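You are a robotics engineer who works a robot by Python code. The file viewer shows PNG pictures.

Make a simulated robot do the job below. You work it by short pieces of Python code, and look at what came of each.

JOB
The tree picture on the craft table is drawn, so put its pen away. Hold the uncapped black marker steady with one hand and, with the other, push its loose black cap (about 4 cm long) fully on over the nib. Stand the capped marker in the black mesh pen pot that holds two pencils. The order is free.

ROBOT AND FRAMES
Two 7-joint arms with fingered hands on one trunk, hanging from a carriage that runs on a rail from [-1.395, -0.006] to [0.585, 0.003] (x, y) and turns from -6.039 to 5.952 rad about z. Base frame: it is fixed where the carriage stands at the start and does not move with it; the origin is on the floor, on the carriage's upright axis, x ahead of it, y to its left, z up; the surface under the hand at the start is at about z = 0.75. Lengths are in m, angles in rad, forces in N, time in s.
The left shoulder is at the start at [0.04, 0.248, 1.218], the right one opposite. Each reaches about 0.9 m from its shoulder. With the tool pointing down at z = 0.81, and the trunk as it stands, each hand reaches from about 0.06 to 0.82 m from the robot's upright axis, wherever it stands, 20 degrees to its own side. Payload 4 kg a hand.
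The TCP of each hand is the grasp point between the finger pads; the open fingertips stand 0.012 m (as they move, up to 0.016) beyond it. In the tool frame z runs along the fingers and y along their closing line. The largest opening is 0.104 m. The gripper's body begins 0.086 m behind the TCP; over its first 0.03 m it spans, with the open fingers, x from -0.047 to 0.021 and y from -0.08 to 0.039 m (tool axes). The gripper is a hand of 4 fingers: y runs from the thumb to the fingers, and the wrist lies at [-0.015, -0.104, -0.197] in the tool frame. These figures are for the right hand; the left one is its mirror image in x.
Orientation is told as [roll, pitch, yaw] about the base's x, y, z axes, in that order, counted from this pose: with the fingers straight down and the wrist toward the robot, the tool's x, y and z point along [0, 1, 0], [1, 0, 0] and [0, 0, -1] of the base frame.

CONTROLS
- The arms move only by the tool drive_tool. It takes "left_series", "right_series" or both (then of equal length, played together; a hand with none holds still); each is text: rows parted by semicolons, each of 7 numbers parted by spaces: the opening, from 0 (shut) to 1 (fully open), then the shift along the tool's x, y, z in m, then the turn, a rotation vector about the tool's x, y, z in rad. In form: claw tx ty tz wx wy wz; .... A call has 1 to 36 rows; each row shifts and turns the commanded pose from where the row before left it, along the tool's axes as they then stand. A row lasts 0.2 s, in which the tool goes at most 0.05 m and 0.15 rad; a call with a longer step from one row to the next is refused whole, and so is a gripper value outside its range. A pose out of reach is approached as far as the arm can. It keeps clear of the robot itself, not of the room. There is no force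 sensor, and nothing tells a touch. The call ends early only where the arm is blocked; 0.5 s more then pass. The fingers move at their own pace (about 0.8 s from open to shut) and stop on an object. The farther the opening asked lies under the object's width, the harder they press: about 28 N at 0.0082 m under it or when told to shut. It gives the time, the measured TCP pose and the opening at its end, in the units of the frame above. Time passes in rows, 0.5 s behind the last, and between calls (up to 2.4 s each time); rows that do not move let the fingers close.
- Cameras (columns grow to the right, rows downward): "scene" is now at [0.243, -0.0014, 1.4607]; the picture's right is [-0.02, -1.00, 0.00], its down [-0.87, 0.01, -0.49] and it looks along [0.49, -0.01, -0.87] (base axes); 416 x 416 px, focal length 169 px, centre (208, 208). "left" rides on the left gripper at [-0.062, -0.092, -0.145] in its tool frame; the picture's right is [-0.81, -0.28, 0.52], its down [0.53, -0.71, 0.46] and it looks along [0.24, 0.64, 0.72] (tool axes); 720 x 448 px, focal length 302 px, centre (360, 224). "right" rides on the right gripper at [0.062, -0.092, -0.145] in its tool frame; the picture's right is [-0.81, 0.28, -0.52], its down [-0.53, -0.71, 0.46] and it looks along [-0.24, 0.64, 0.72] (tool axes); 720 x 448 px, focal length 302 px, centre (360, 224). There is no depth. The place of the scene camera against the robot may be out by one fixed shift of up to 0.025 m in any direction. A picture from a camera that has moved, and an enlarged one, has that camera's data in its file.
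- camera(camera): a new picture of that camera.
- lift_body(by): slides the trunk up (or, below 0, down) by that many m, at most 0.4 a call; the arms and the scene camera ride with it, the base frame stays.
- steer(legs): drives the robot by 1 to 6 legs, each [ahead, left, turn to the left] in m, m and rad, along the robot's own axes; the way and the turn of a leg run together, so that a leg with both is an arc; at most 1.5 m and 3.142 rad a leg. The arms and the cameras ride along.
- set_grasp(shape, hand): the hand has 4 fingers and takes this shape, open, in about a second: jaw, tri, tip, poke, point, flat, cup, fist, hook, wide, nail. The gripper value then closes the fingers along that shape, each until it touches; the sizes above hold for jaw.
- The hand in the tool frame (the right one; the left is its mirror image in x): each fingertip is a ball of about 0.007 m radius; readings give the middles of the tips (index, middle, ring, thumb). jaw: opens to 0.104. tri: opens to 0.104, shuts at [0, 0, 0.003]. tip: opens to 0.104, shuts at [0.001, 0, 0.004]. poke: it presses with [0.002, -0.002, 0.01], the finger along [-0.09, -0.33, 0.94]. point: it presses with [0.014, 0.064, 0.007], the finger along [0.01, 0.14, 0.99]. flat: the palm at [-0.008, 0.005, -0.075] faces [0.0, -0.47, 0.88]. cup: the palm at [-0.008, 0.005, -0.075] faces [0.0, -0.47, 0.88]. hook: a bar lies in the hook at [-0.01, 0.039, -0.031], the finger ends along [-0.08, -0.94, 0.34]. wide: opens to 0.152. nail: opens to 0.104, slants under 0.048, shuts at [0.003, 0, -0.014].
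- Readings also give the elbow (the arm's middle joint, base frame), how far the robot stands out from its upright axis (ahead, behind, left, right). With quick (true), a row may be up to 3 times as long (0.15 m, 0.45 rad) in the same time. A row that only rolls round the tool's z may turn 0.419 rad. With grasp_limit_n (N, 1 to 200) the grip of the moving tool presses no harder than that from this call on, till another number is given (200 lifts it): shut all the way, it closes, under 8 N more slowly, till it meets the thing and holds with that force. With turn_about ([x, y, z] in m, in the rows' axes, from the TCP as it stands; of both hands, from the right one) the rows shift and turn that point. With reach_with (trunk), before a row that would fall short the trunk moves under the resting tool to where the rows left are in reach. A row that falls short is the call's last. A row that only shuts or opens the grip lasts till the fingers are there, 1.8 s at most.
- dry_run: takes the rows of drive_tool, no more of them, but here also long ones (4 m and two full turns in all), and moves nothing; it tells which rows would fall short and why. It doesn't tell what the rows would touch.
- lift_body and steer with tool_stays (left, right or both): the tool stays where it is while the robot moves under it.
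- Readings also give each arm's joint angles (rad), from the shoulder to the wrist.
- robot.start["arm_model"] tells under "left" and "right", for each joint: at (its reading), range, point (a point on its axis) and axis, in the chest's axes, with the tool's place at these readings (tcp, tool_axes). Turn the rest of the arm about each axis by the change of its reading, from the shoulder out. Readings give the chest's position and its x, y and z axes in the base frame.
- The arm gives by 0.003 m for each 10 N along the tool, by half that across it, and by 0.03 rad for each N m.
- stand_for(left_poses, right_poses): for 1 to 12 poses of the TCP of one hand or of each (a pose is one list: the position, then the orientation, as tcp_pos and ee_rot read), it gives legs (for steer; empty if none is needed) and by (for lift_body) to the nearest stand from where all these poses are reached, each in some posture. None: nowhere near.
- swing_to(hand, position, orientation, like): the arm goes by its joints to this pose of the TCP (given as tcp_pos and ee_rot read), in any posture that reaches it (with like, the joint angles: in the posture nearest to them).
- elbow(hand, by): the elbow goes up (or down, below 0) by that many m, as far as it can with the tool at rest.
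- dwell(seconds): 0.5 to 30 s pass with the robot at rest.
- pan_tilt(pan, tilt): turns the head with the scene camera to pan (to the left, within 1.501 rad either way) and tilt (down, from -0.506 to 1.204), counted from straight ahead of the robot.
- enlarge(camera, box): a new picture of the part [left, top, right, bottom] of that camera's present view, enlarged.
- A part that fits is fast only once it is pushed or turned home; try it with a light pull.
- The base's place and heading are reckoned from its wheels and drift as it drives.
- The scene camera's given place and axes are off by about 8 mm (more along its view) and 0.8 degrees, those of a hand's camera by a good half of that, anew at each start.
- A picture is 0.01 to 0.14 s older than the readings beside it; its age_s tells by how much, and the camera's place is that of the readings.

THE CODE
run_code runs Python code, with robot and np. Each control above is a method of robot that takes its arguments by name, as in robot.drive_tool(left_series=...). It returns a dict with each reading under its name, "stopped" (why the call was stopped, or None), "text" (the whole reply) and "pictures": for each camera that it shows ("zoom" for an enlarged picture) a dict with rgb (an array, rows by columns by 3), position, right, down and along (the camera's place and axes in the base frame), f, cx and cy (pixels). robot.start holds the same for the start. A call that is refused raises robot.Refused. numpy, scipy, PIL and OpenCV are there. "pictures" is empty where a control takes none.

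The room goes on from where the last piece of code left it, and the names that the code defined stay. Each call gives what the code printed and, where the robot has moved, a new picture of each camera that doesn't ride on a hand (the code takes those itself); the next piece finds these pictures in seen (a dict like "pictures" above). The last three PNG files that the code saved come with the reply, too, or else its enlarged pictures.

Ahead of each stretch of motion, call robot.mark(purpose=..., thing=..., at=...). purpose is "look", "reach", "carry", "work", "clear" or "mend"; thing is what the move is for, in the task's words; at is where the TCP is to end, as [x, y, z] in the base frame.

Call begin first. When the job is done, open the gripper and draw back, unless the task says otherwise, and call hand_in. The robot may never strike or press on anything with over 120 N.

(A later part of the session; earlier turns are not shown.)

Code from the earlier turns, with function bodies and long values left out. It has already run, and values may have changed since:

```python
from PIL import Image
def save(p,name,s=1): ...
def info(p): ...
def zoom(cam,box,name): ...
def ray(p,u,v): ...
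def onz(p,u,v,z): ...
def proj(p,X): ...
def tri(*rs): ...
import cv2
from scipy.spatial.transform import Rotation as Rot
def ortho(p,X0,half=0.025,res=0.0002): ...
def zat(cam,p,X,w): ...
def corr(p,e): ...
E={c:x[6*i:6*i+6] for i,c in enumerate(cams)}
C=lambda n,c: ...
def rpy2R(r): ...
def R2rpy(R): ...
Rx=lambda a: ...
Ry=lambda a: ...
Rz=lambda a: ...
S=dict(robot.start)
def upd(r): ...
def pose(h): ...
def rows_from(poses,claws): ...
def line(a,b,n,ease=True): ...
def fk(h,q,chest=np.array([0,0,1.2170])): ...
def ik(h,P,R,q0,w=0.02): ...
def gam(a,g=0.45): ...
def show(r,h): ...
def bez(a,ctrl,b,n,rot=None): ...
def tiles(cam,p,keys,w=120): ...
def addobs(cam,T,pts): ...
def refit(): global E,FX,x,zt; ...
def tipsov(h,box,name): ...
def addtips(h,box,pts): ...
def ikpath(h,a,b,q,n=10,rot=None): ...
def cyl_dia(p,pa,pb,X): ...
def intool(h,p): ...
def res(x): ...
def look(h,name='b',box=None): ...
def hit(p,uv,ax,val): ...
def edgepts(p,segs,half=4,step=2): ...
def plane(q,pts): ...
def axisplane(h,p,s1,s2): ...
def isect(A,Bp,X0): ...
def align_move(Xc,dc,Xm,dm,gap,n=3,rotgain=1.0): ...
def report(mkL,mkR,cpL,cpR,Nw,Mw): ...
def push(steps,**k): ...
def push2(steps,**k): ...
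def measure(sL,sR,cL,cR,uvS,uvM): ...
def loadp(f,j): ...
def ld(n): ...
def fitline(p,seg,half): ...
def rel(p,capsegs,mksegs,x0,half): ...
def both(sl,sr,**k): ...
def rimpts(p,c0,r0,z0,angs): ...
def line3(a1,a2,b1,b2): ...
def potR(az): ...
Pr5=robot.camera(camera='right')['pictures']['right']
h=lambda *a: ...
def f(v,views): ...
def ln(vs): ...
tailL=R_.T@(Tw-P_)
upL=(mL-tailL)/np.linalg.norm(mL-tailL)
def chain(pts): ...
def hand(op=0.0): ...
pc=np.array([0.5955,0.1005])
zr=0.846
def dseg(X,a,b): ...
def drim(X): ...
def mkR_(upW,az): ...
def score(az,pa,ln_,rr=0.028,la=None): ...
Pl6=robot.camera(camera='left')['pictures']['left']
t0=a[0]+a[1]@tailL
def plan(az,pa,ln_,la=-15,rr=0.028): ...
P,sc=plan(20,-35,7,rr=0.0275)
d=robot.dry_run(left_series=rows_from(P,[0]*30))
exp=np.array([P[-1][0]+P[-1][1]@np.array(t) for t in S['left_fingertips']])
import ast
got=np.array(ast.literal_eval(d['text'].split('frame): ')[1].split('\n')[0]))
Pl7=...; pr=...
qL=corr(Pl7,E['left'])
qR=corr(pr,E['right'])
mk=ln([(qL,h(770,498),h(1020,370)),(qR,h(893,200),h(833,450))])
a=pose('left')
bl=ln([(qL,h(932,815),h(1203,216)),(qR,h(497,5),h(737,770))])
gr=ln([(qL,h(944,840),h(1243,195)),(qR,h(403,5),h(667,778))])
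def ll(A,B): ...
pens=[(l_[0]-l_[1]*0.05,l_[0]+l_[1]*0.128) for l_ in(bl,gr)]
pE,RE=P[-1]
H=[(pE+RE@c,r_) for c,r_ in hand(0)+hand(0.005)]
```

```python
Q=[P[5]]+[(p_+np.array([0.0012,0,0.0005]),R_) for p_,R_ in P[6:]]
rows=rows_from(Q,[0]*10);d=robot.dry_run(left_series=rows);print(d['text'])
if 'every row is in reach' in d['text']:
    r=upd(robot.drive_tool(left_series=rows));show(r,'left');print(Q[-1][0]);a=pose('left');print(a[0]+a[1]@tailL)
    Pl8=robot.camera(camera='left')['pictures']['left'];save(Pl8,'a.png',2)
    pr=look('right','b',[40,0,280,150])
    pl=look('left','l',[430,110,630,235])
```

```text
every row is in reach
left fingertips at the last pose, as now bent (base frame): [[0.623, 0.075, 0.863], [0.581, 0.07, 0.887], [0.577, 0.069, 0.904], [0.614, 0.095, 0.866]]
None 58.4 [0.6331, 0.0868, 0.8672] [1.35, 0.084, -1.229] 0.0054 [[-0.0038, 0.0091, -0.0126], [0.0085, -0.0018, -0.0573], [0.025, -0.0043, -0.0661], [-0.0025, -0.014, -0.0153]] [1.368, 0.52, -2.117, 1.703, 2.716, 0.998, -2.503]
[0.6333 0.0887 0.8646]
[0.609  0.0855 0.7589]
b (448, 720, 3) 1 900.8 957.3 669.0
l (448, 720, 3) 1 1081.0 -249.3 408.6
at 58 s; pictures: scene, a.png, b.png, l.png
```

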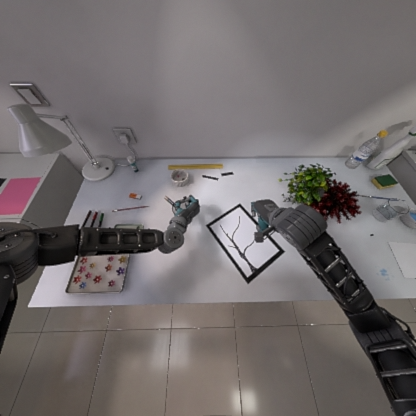

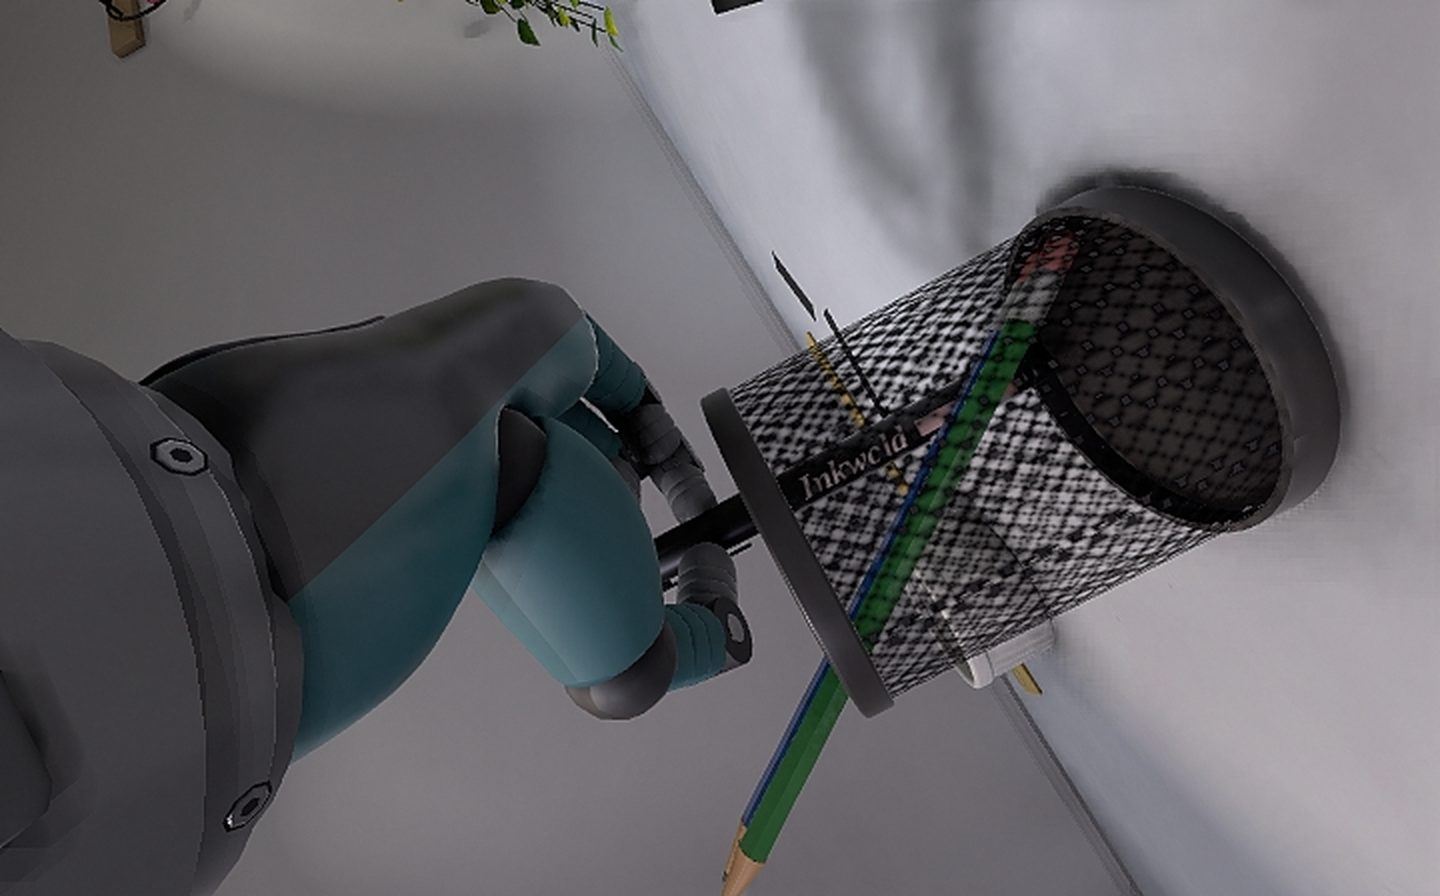

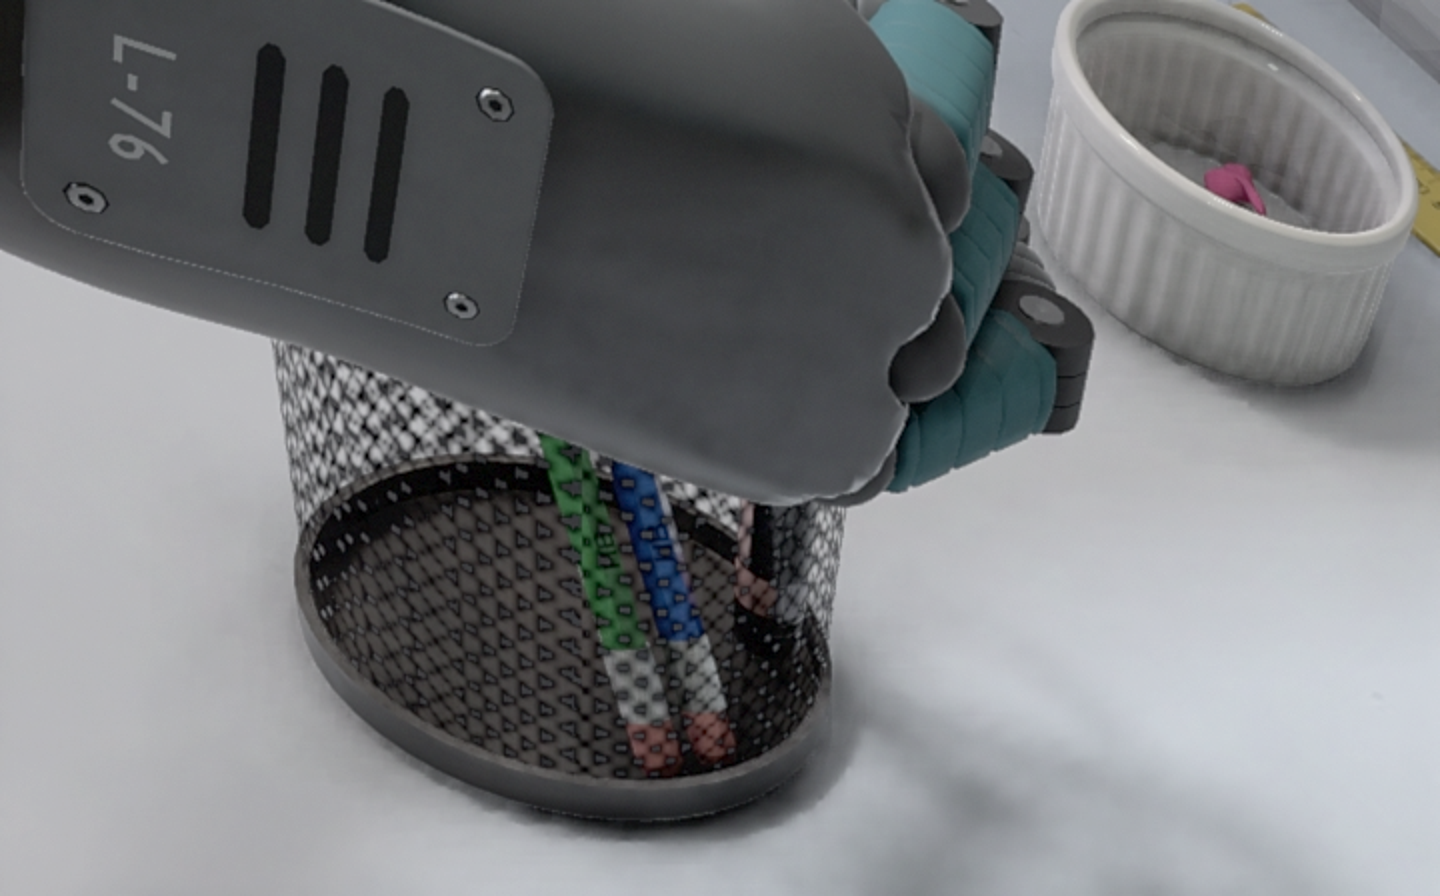

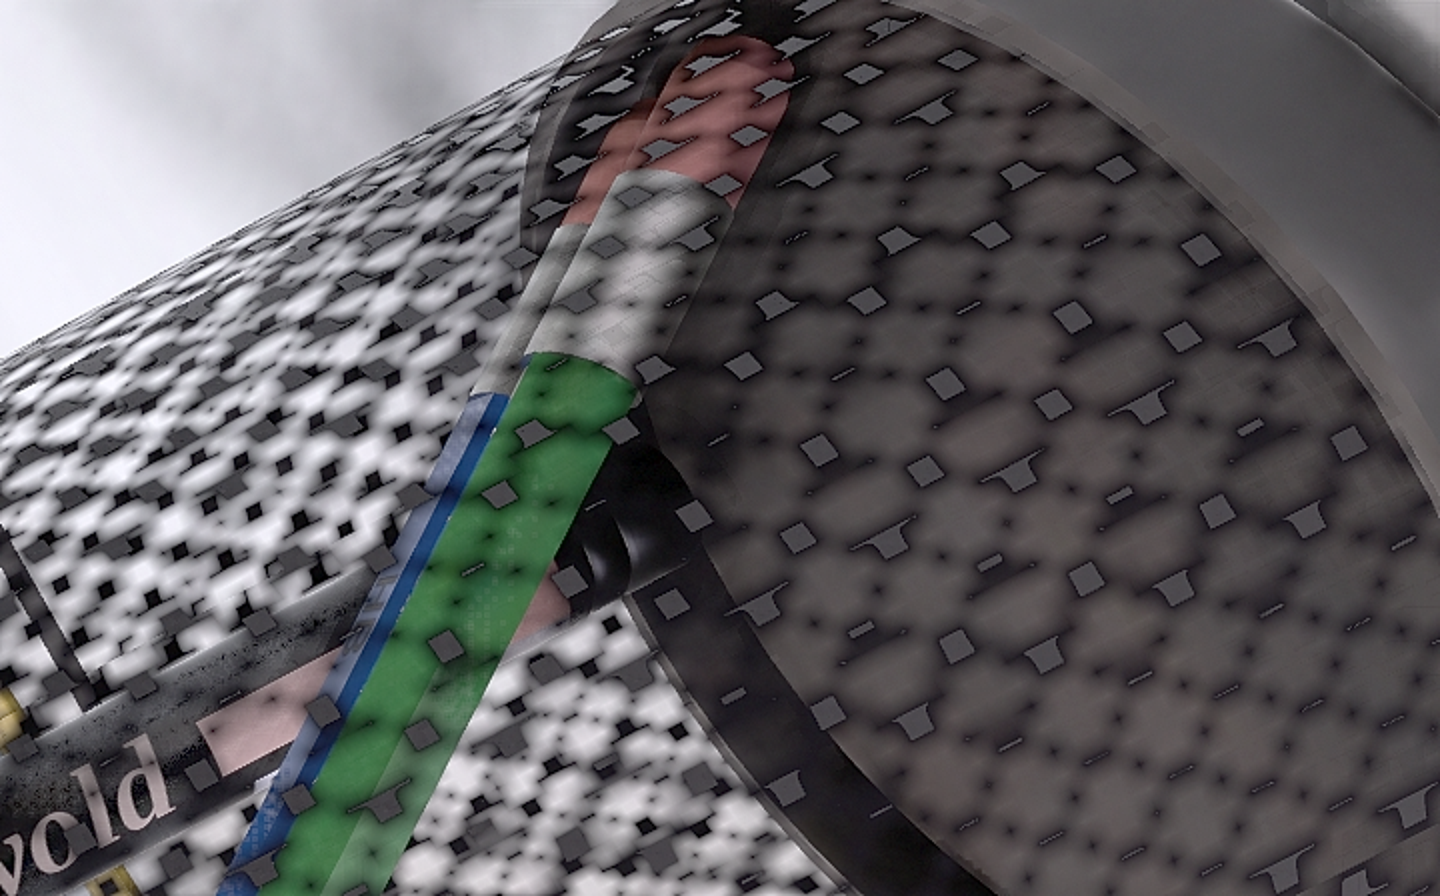

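```python
qL=corr(Pl8,E['left']);qR=corr(pr,E['right']);ql=corr(pl,E['left'])
Tw,e=tri(ray(ql,*h(690,497)),ray(qR,*h(767,645)));print(Tw,e)
Bw,e=tri(ray(ql,*h(545,570)),ray(qR,*h(772,597)));print(Bw,e)
a=pose('left');pin=a[0]+a[1]@np.array([-0.003,-0.001,-0.0125]);u=(pin-Tw)/np.linalg.norm(pin-Tw);print(pin,u,np.degrees(np.arccos(u[2])))
X=Tw+u*(zr-Tw[2])/u[2];print('foot r',np.linalg.norm(Tw[:2]-pc),'at rim r',np.linalg.norm(X[:2]-pc),X)
for op in(0.005,0.008):
    H=[(a[0]+a[1]@c,r_) for c,r_ in hand(op)];print(op,min(dseg(X,*pn)-r_-0.0037 for X,r_ in H for pn in pens),min(drim(X)-r_ for X,r_ in H))
for dv in([0,0,0.02],[0,-0.005,0.04],[-0.01,-0.01,0.06],[-0.03,-0.01,0.08]):
    H=[(a[0]+dv+a[1]@c,r_) for c,r_ in hand(0.007)];print(dv,min(dseg(X,*pn)-r_-0.0037 for X,r_ in H for pn in pens))
```

```text
[0.6217 0.0851 0.7567] [np.float64(0.0010701651601522884), np.float64(0.0010701651601522848)]
[0.6219 0.0849 0.7693] [np.float64(0.0007713914974439831), np.float64(0.000771391497444055)]
[0.6207 0.0834 0.8671] [-0.0098 -0.0149  0.9998] 1.0232173075359428
foot r 0.030425910586134003 at rim r 0.03038505887856691 [0.6209 0.0838 0.846 ]
0.005 0.013614017446460304 0.011645669900559666
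0.008 0.011601556030245418 0.011925755541835108
[0, 0, 0.02] 0.023630619863441046
[0, -0.005, 0.04] 0.03906818102486718
[-0.01, -0.01, 0.06] 0.05644150548229925
[-0.03, -0.01, 0.08] 0.07501622789201526
at 58 s; pictures: none, as the robot has not moved
```

```python
a=pose('left');T=(a[0]+np.array([-0.06,0.0,0.10]),a[1])
robot.mark(purpose='clear',thing='capped marker',at=list(T[0]))
P=[a,a,a,a,a,(a[0]+[0,0,0.006],a[1]),(a[0]+[0,0,0.018],a[1]),(a[0]+[-0.001,0,0.034],a[1])]
rows=rows_from(P,[0.08,0.14,0.2,0.24,0.24,0.24,0.24]);d=robot.dry_run(left_series=rows);print(d['text'])
if 'every row is in reach' in d['text']:
    r=upd(robot.drive_tool(left_series=rows));show(r,'left')
    Pl9=robot.camera(camera='left')['pictures']['left'];save(Pl9,'a.png',2)
    pr=look('right','b',[40,0,280,150])
```

```text
every row is in reach
left fingertips at the last pose, as now bent (base frame): [[0.622, 0.075, 0.897], [0.58, 0.07, 0.921], [0.576, 0.069, 0.938], [0.613, 0.096, 0.901]]
None 61.2 [0.6316, 0.0867, 0.8988] [1.345, 0.086, -1.23] 0.0246 [[-0.0032, 0.0197, -0.0134], [0.0088, -0.0047, -0.0474], [0.0247, -0.007, -0.0545], [-0.0021, -0.0197, -0.0152]] [1.429, 0.557, -2.103, 1.782, 2.78, 0.998, -2.559]
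b (448, 720, 3) 1 900.8 957.3 669.0
at 61 s; pictures: scene, a.png, b.png
```

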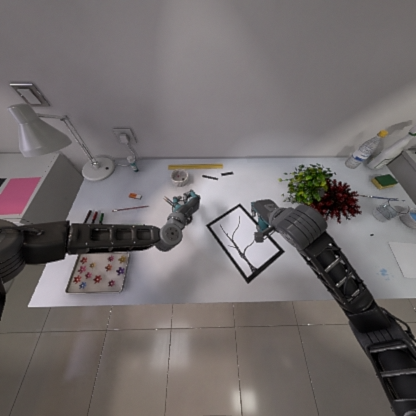

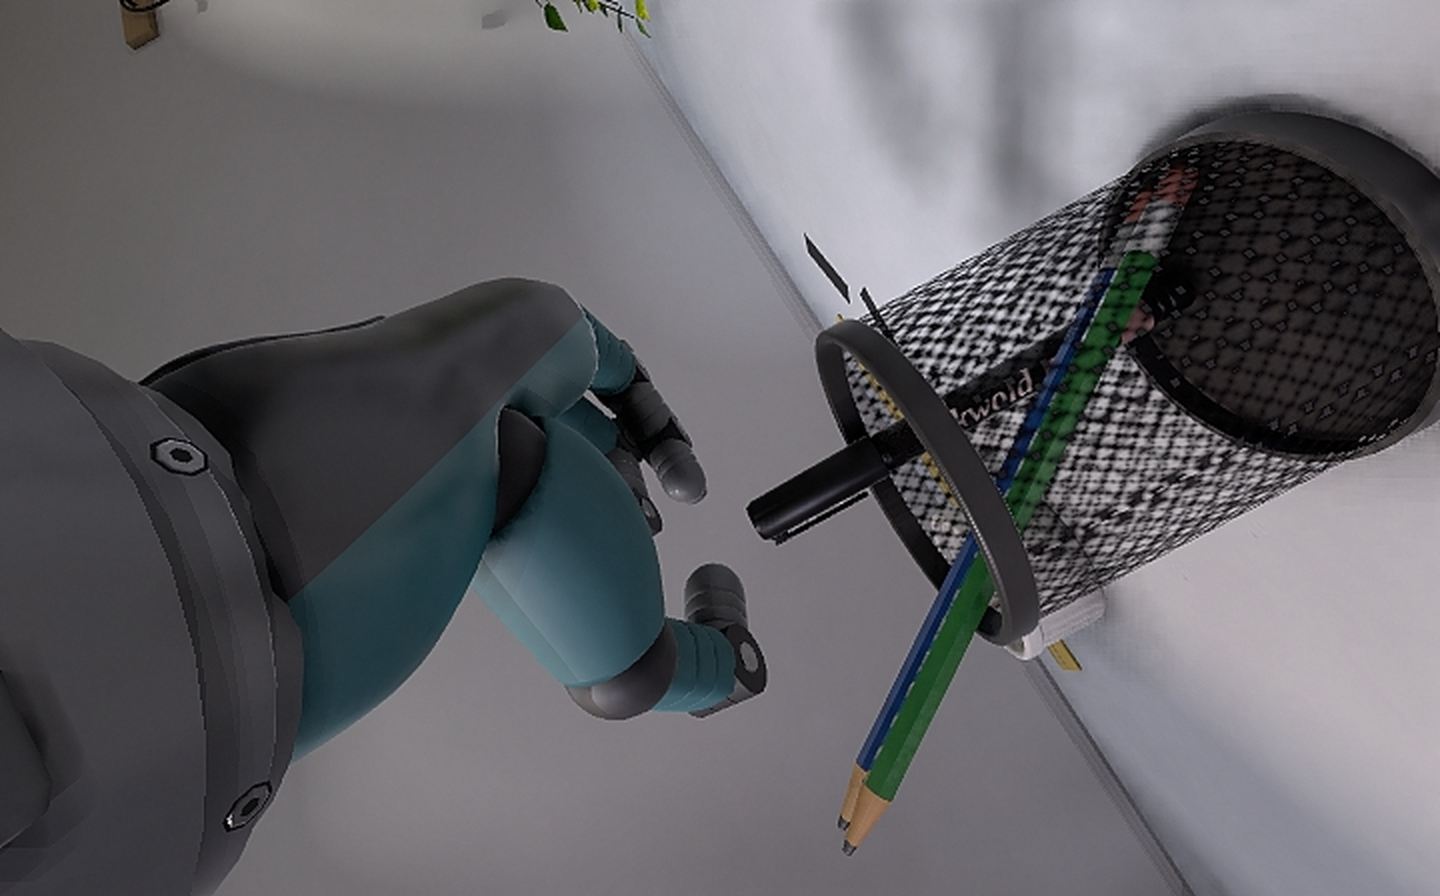

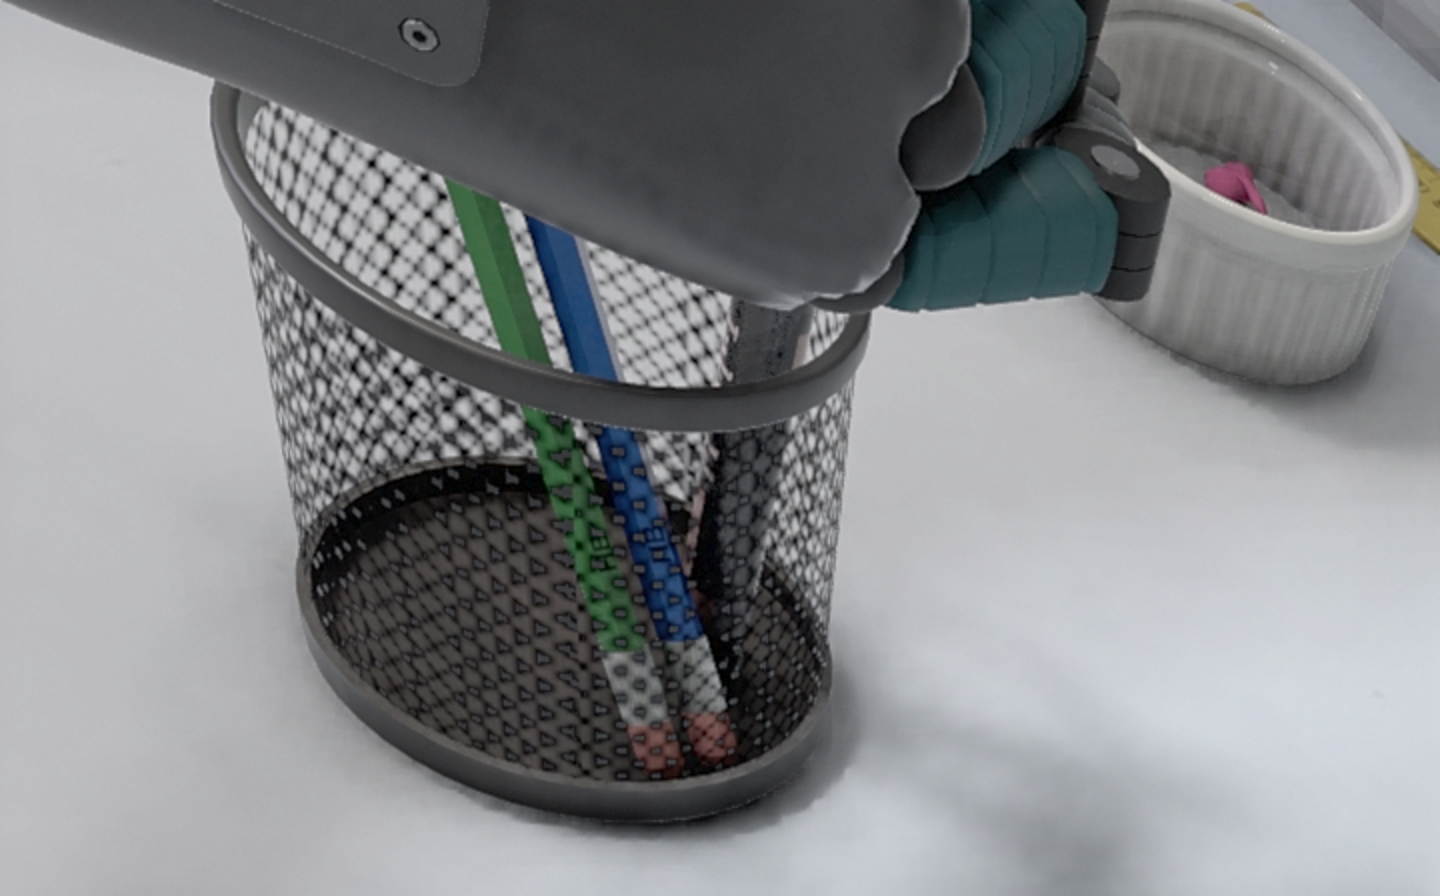

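```python
a=pose('left');T=(np.array([0.535,0.12,0.965]),Rz(-30)@a[1])
P=[a]+bez(a,a[0]+[-0.03,0,0.055],T,7)
rows=rows_from(P,[0.24,0.24,0.3,0.5,0.75,1,1]);d=robot.dry_run(left_series=rows);print(d['text'])
print([round(min(dseg(p_+R_@c,*pn)-r_-0.0037 for c,r_ in hand(op) for pn in pens),3) for (p_,R_),op in zip(P,(0.007,0.007,0.007,0.01,0.02,0.035,0.045,0.045))])
if 'every row is in reach' in d['text']:
    robot.mark(purpose='clear',thing='capped marker',at=list(T[0]))
    r=upd(robot.drive_tool(left_series=rows));show(r,'left')
    Pl10=robot.camera(camera='left')['pictures']['left'];save(Pl10,'a.png',2)
    pr=look('right','b',[40,0,280,150])
    zoom('scene',[130,150,290,310],'s')
```

```text
every row is in reach
left fingertips at the last pose, as now bent (base frame): [[0.518, 0.104, 0.963], [0.492, 0.132, 0.985], [0.488, 0.134, 1.002], [0.524, 0.144, 0.968]]
[np.float64(0.031), np.float64(0.036), np.float64(0.043), np.float64(0.051), np.float64(0.06), np.float64(0.069), np.float64(0.08), np.float64(0.09)]
None 63.1 [0.5339, 0.1215, 0.9655] [1.347, 0.089, -1.75] 0.0976 [[-0.0003, 0.0578, 0.0026], [0.0088, -0.0047, -0.0474], [0.0247, -0.007, -0.0545], [-0.0003, -0.059, 0.002]] [1.567, 1.093, -2.136, 2.161, 2.224, 0.382, -2.388]
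b (448, 720, 3) 1 900.8 957.3 669.0
s (416, 416, 3) 2 438.6 202.8 150.8
at 66 s; pictures: scene, a.png, b.png, s.png
```

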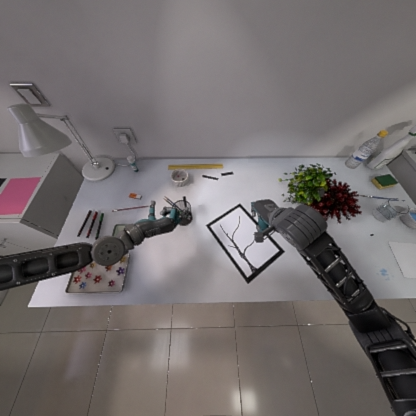

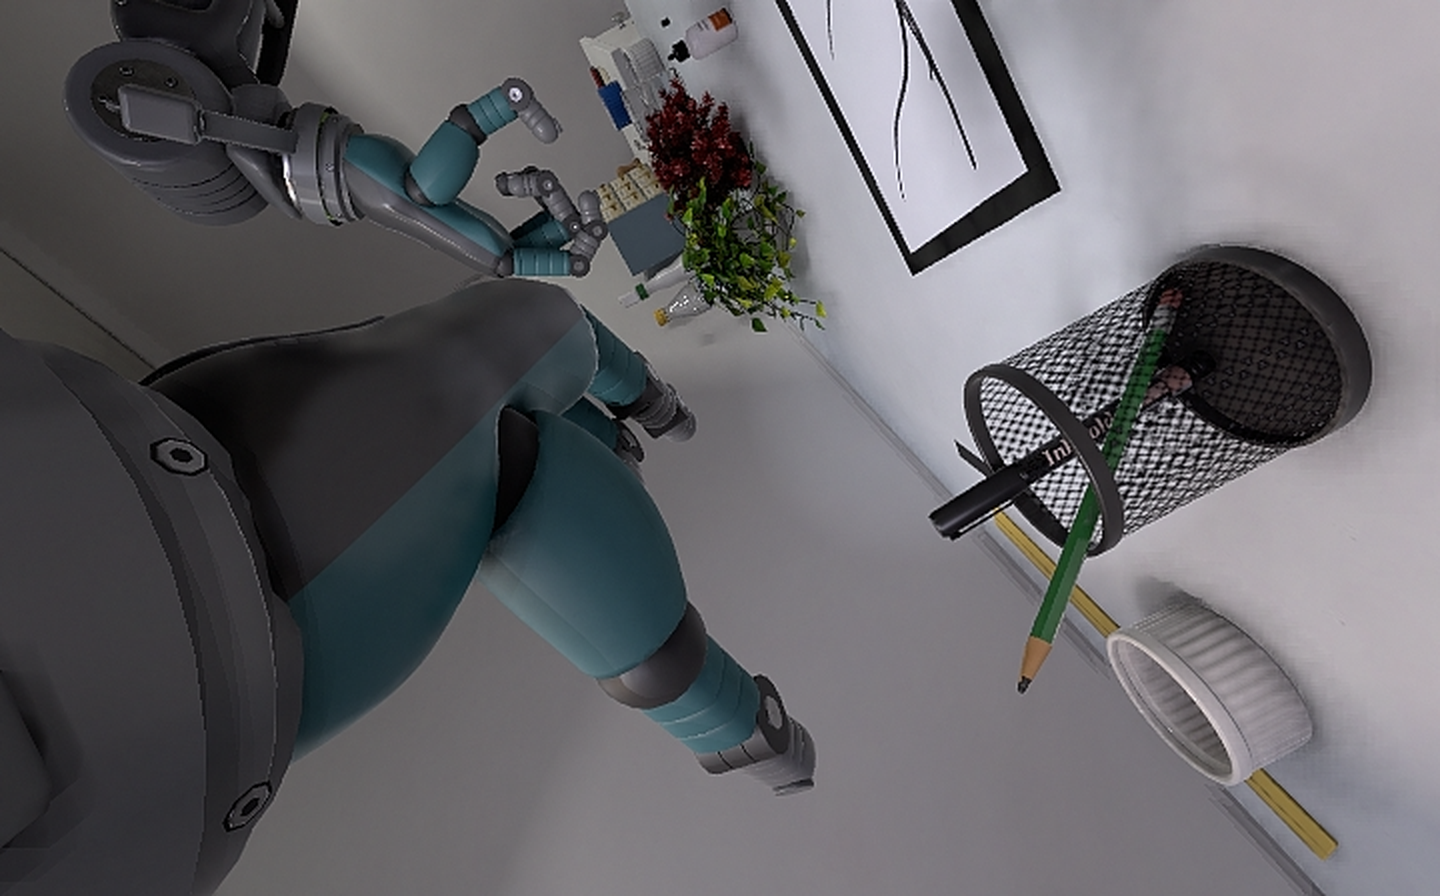

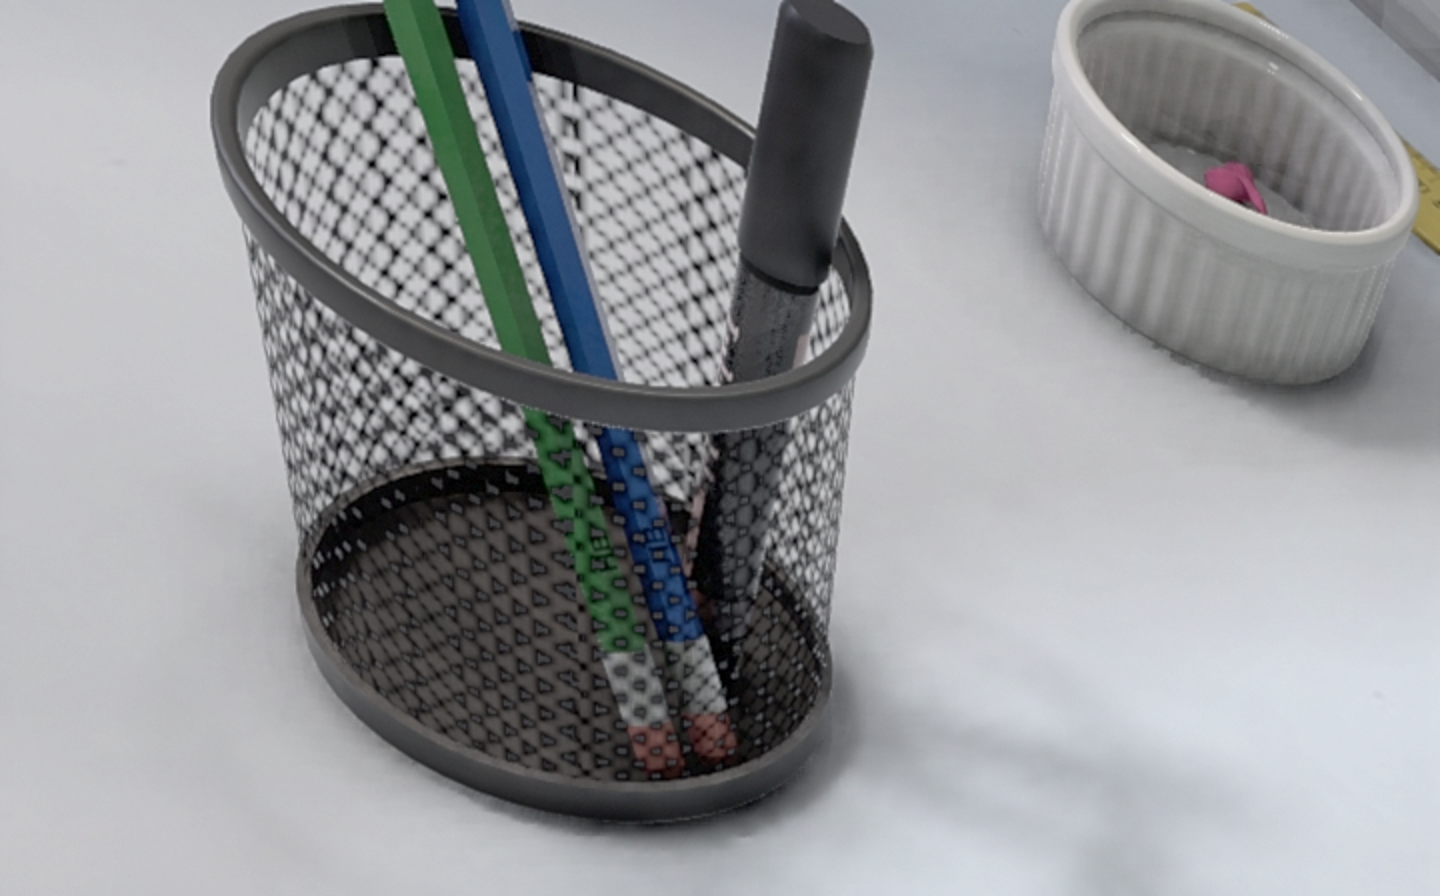

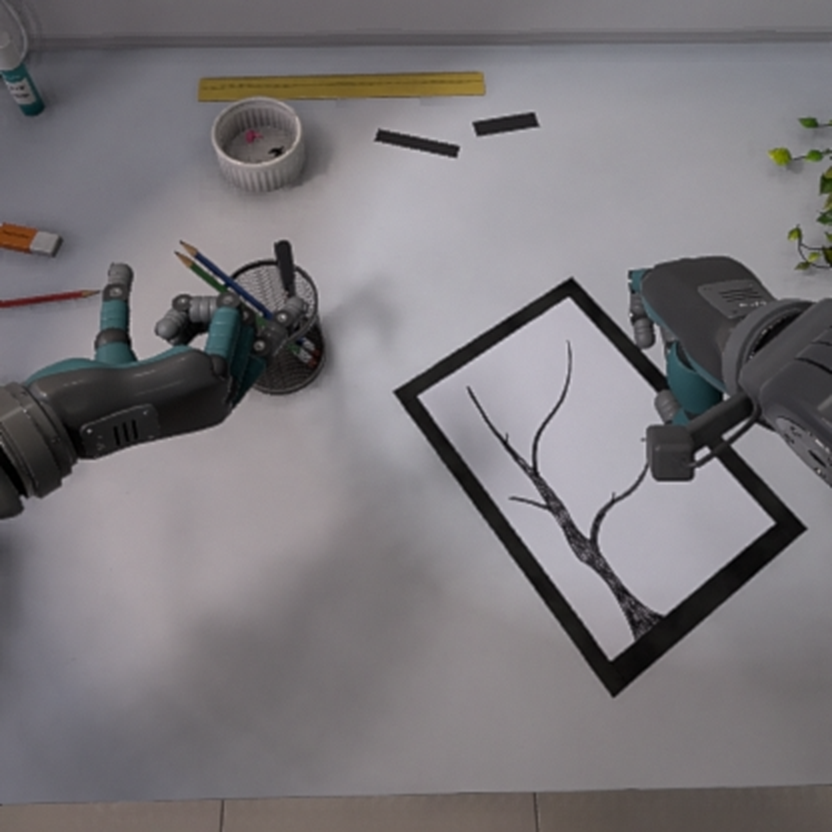

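```python
look('right','b',[135,10,215,60]);look('left','l',[455,215,555,277])
s0=robot.start['pictures']['scene']['rgb'];s1=robot.camera(camera='scene')['pictures']['scene']['rgb']
Image.fromarray(np.vstack([s0[90:320],s1[90:320]])).resize((1248,1380),Image.LANCZOS).save('a.png')
```

```text
b (448, 720, 3) 1 2702.5 2017.6 1917.4
l (448, 720, 3) 1 2171.7 -684.0 65.6
at 71 s; pictures: b.png, l.png, a.png
```

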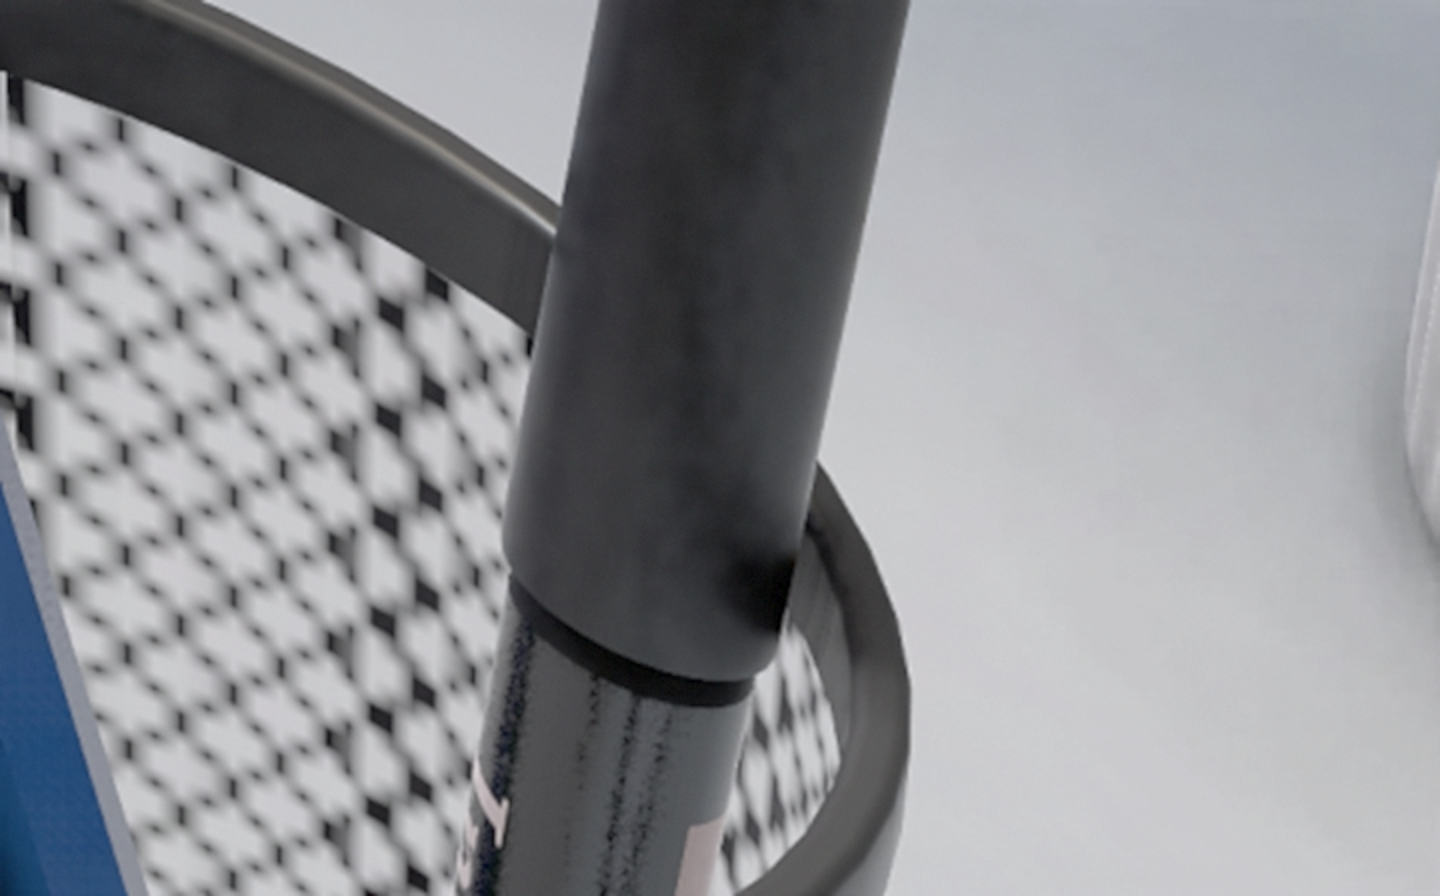

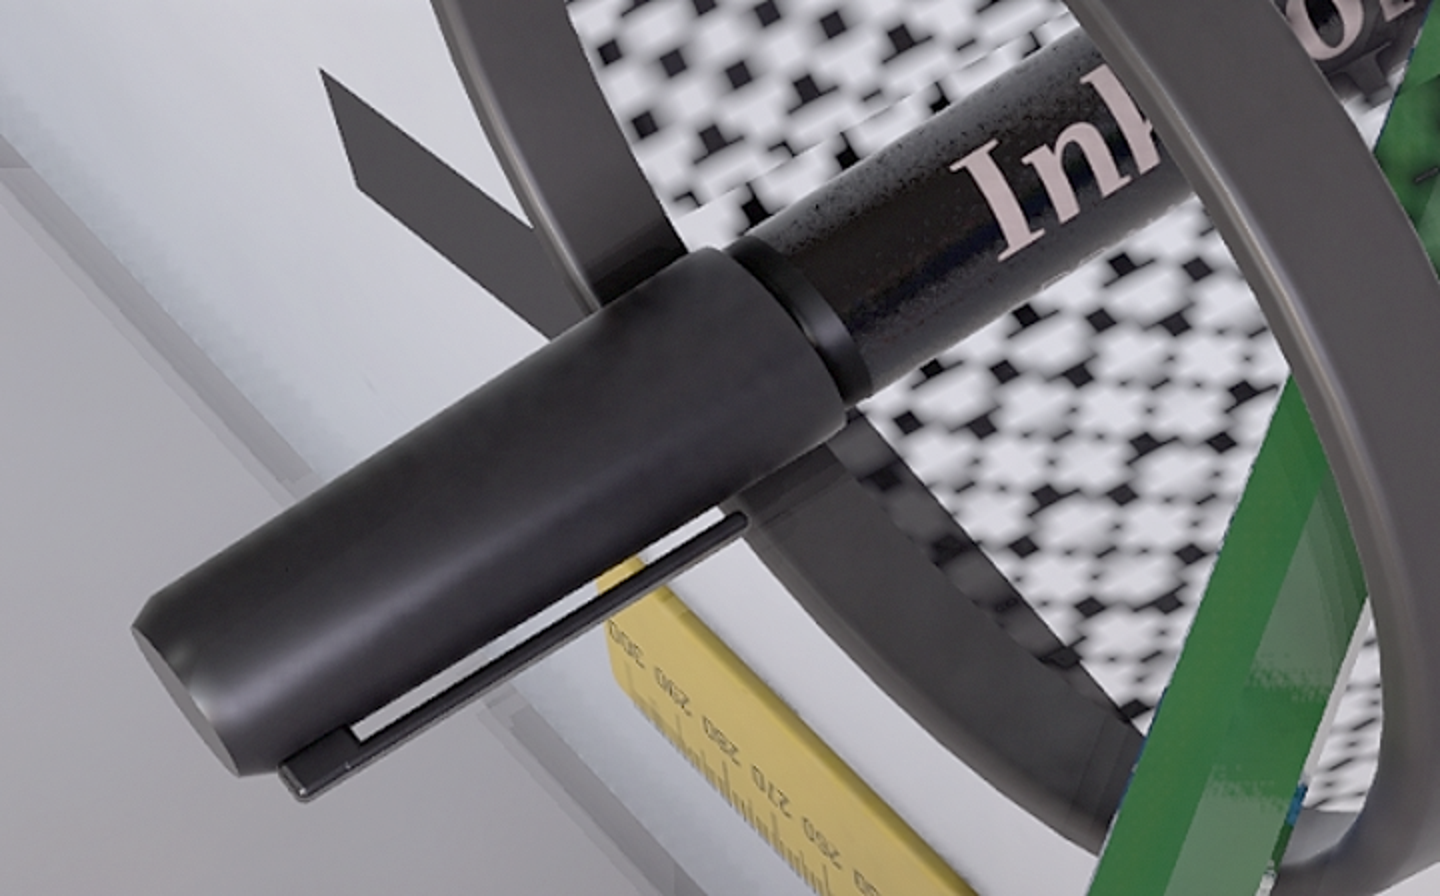

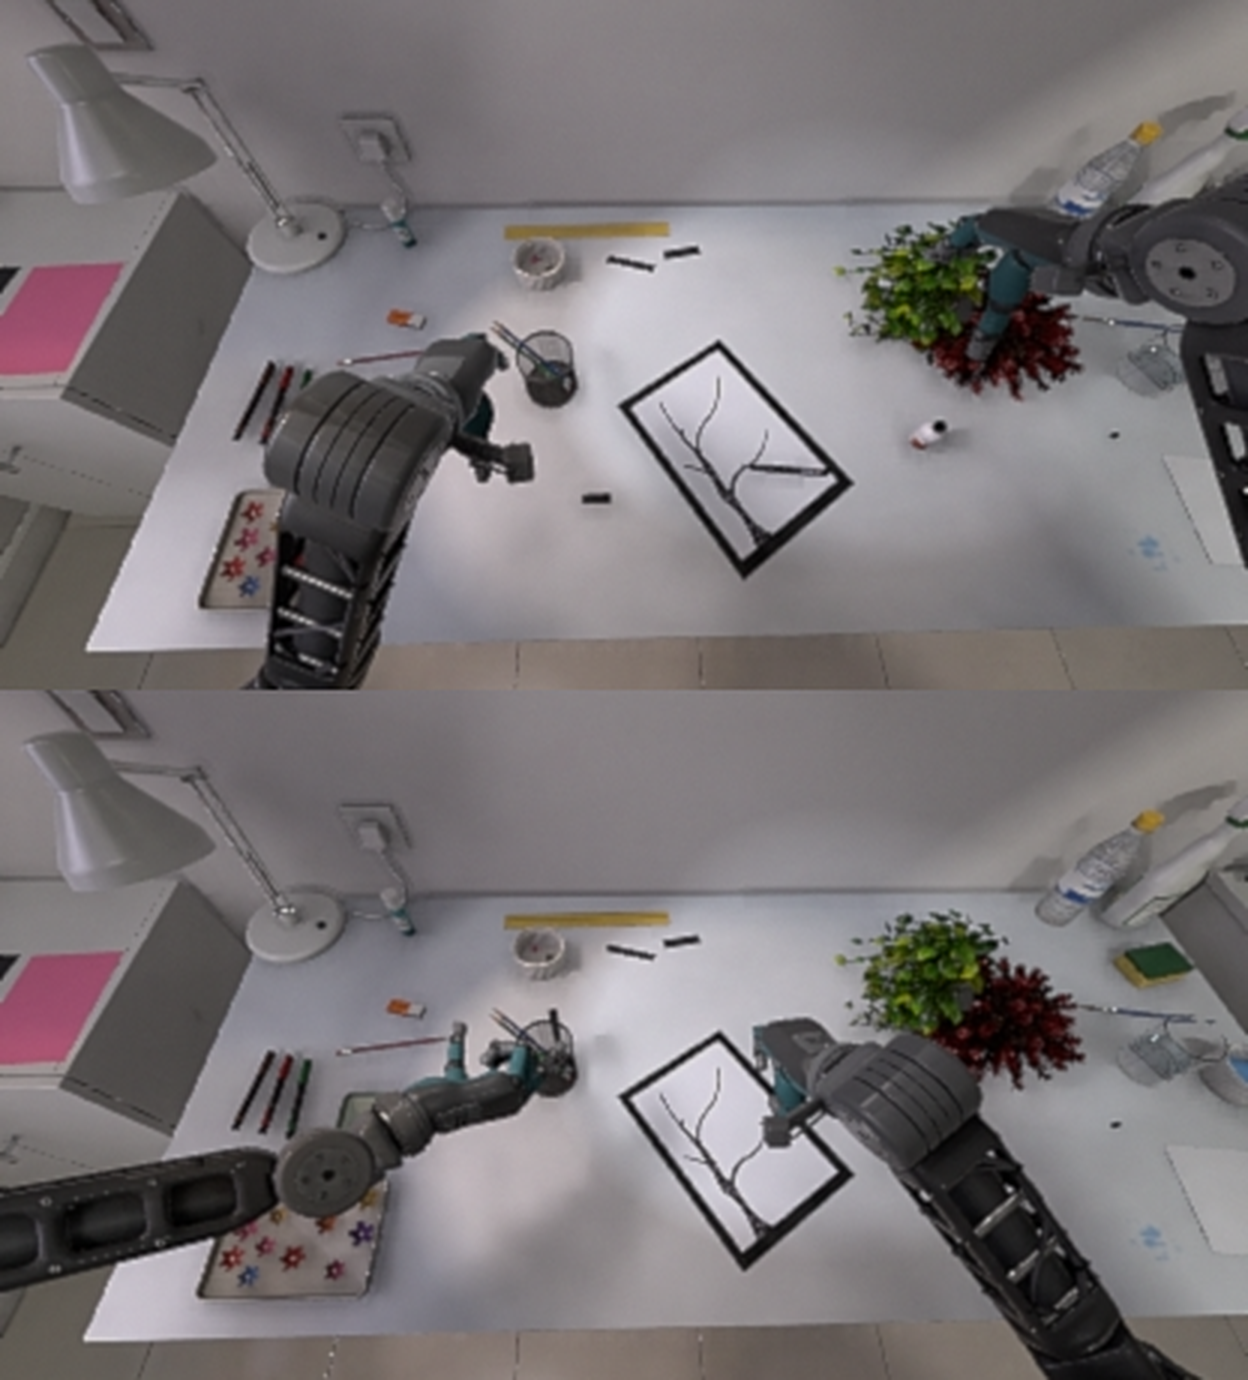

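```python
p0=pr['rgb'].astype('f4').mean(2);p1=look('right','b',[40,0,280,150])['rgb'].astype('f4').mean(2)
for nm,(x0,y0,x1,y1) in(('cap',(360,0,450,160)),('pencils',(190,0,310,180)),('pot',(100,20,190,330))):
    print(nm,cv2.phaseCorrelate(p0[y0:y1,x0:x1].copy(),p1[y0:y1,x0:x1].copy()))
```

```text
b (448, 720, 3) 1 900.8 957.3 669.0
cap ((-0.021688171419917524, -0.09718129665134256), 1.0335450559192234)
pencils ((-0.0103086408823998, -0.09592473682147329), 1.0061846160888672)
pot ((-0.014684101479190304, -0.09717935786758858), 0.9973616207970514)
at 73 s; pictures: b.png
```

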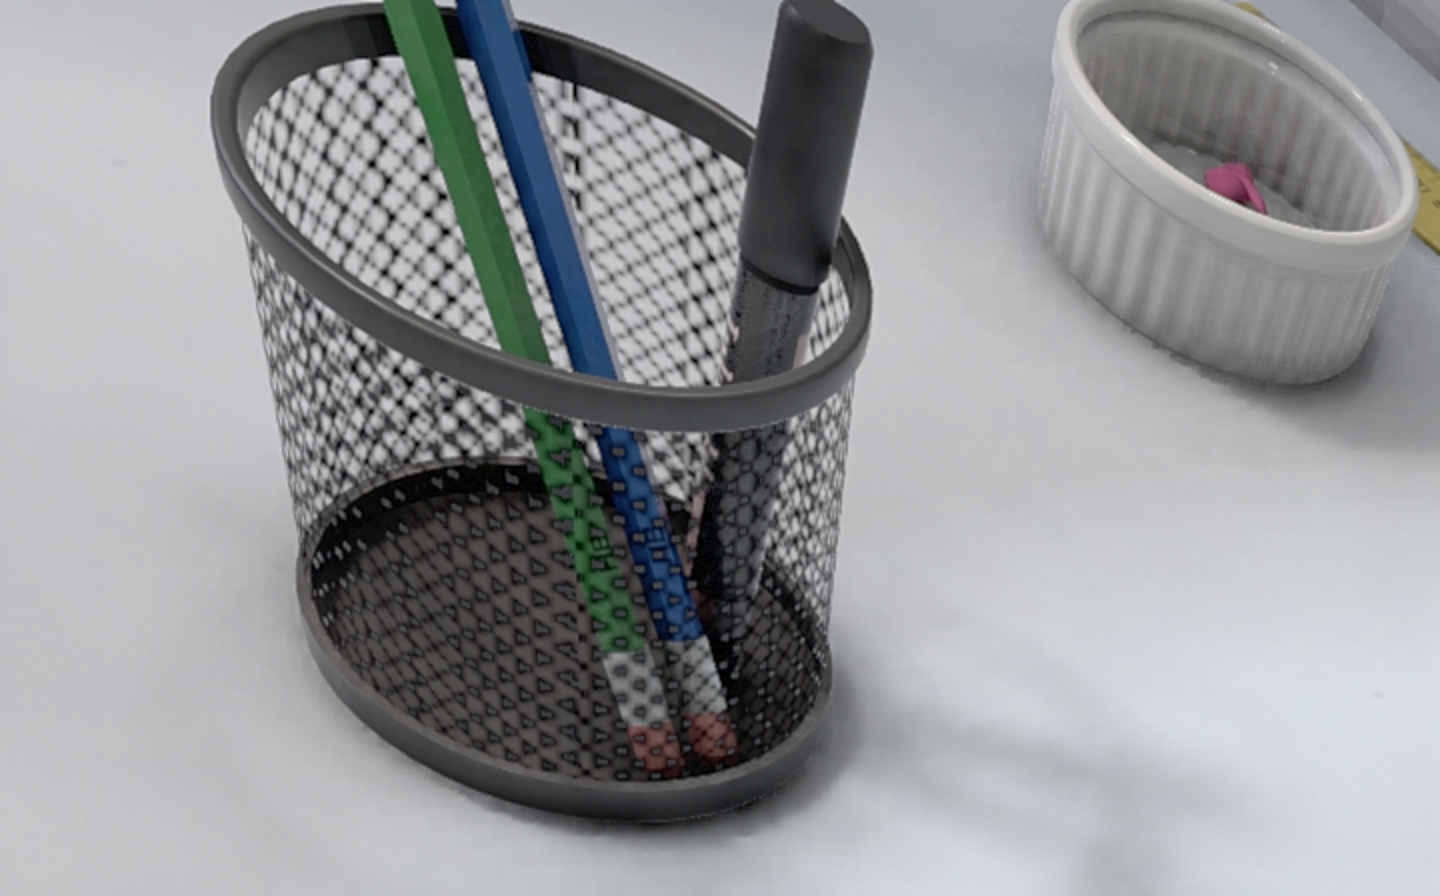

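Request:
hand_in()

```text
Handed in.
```

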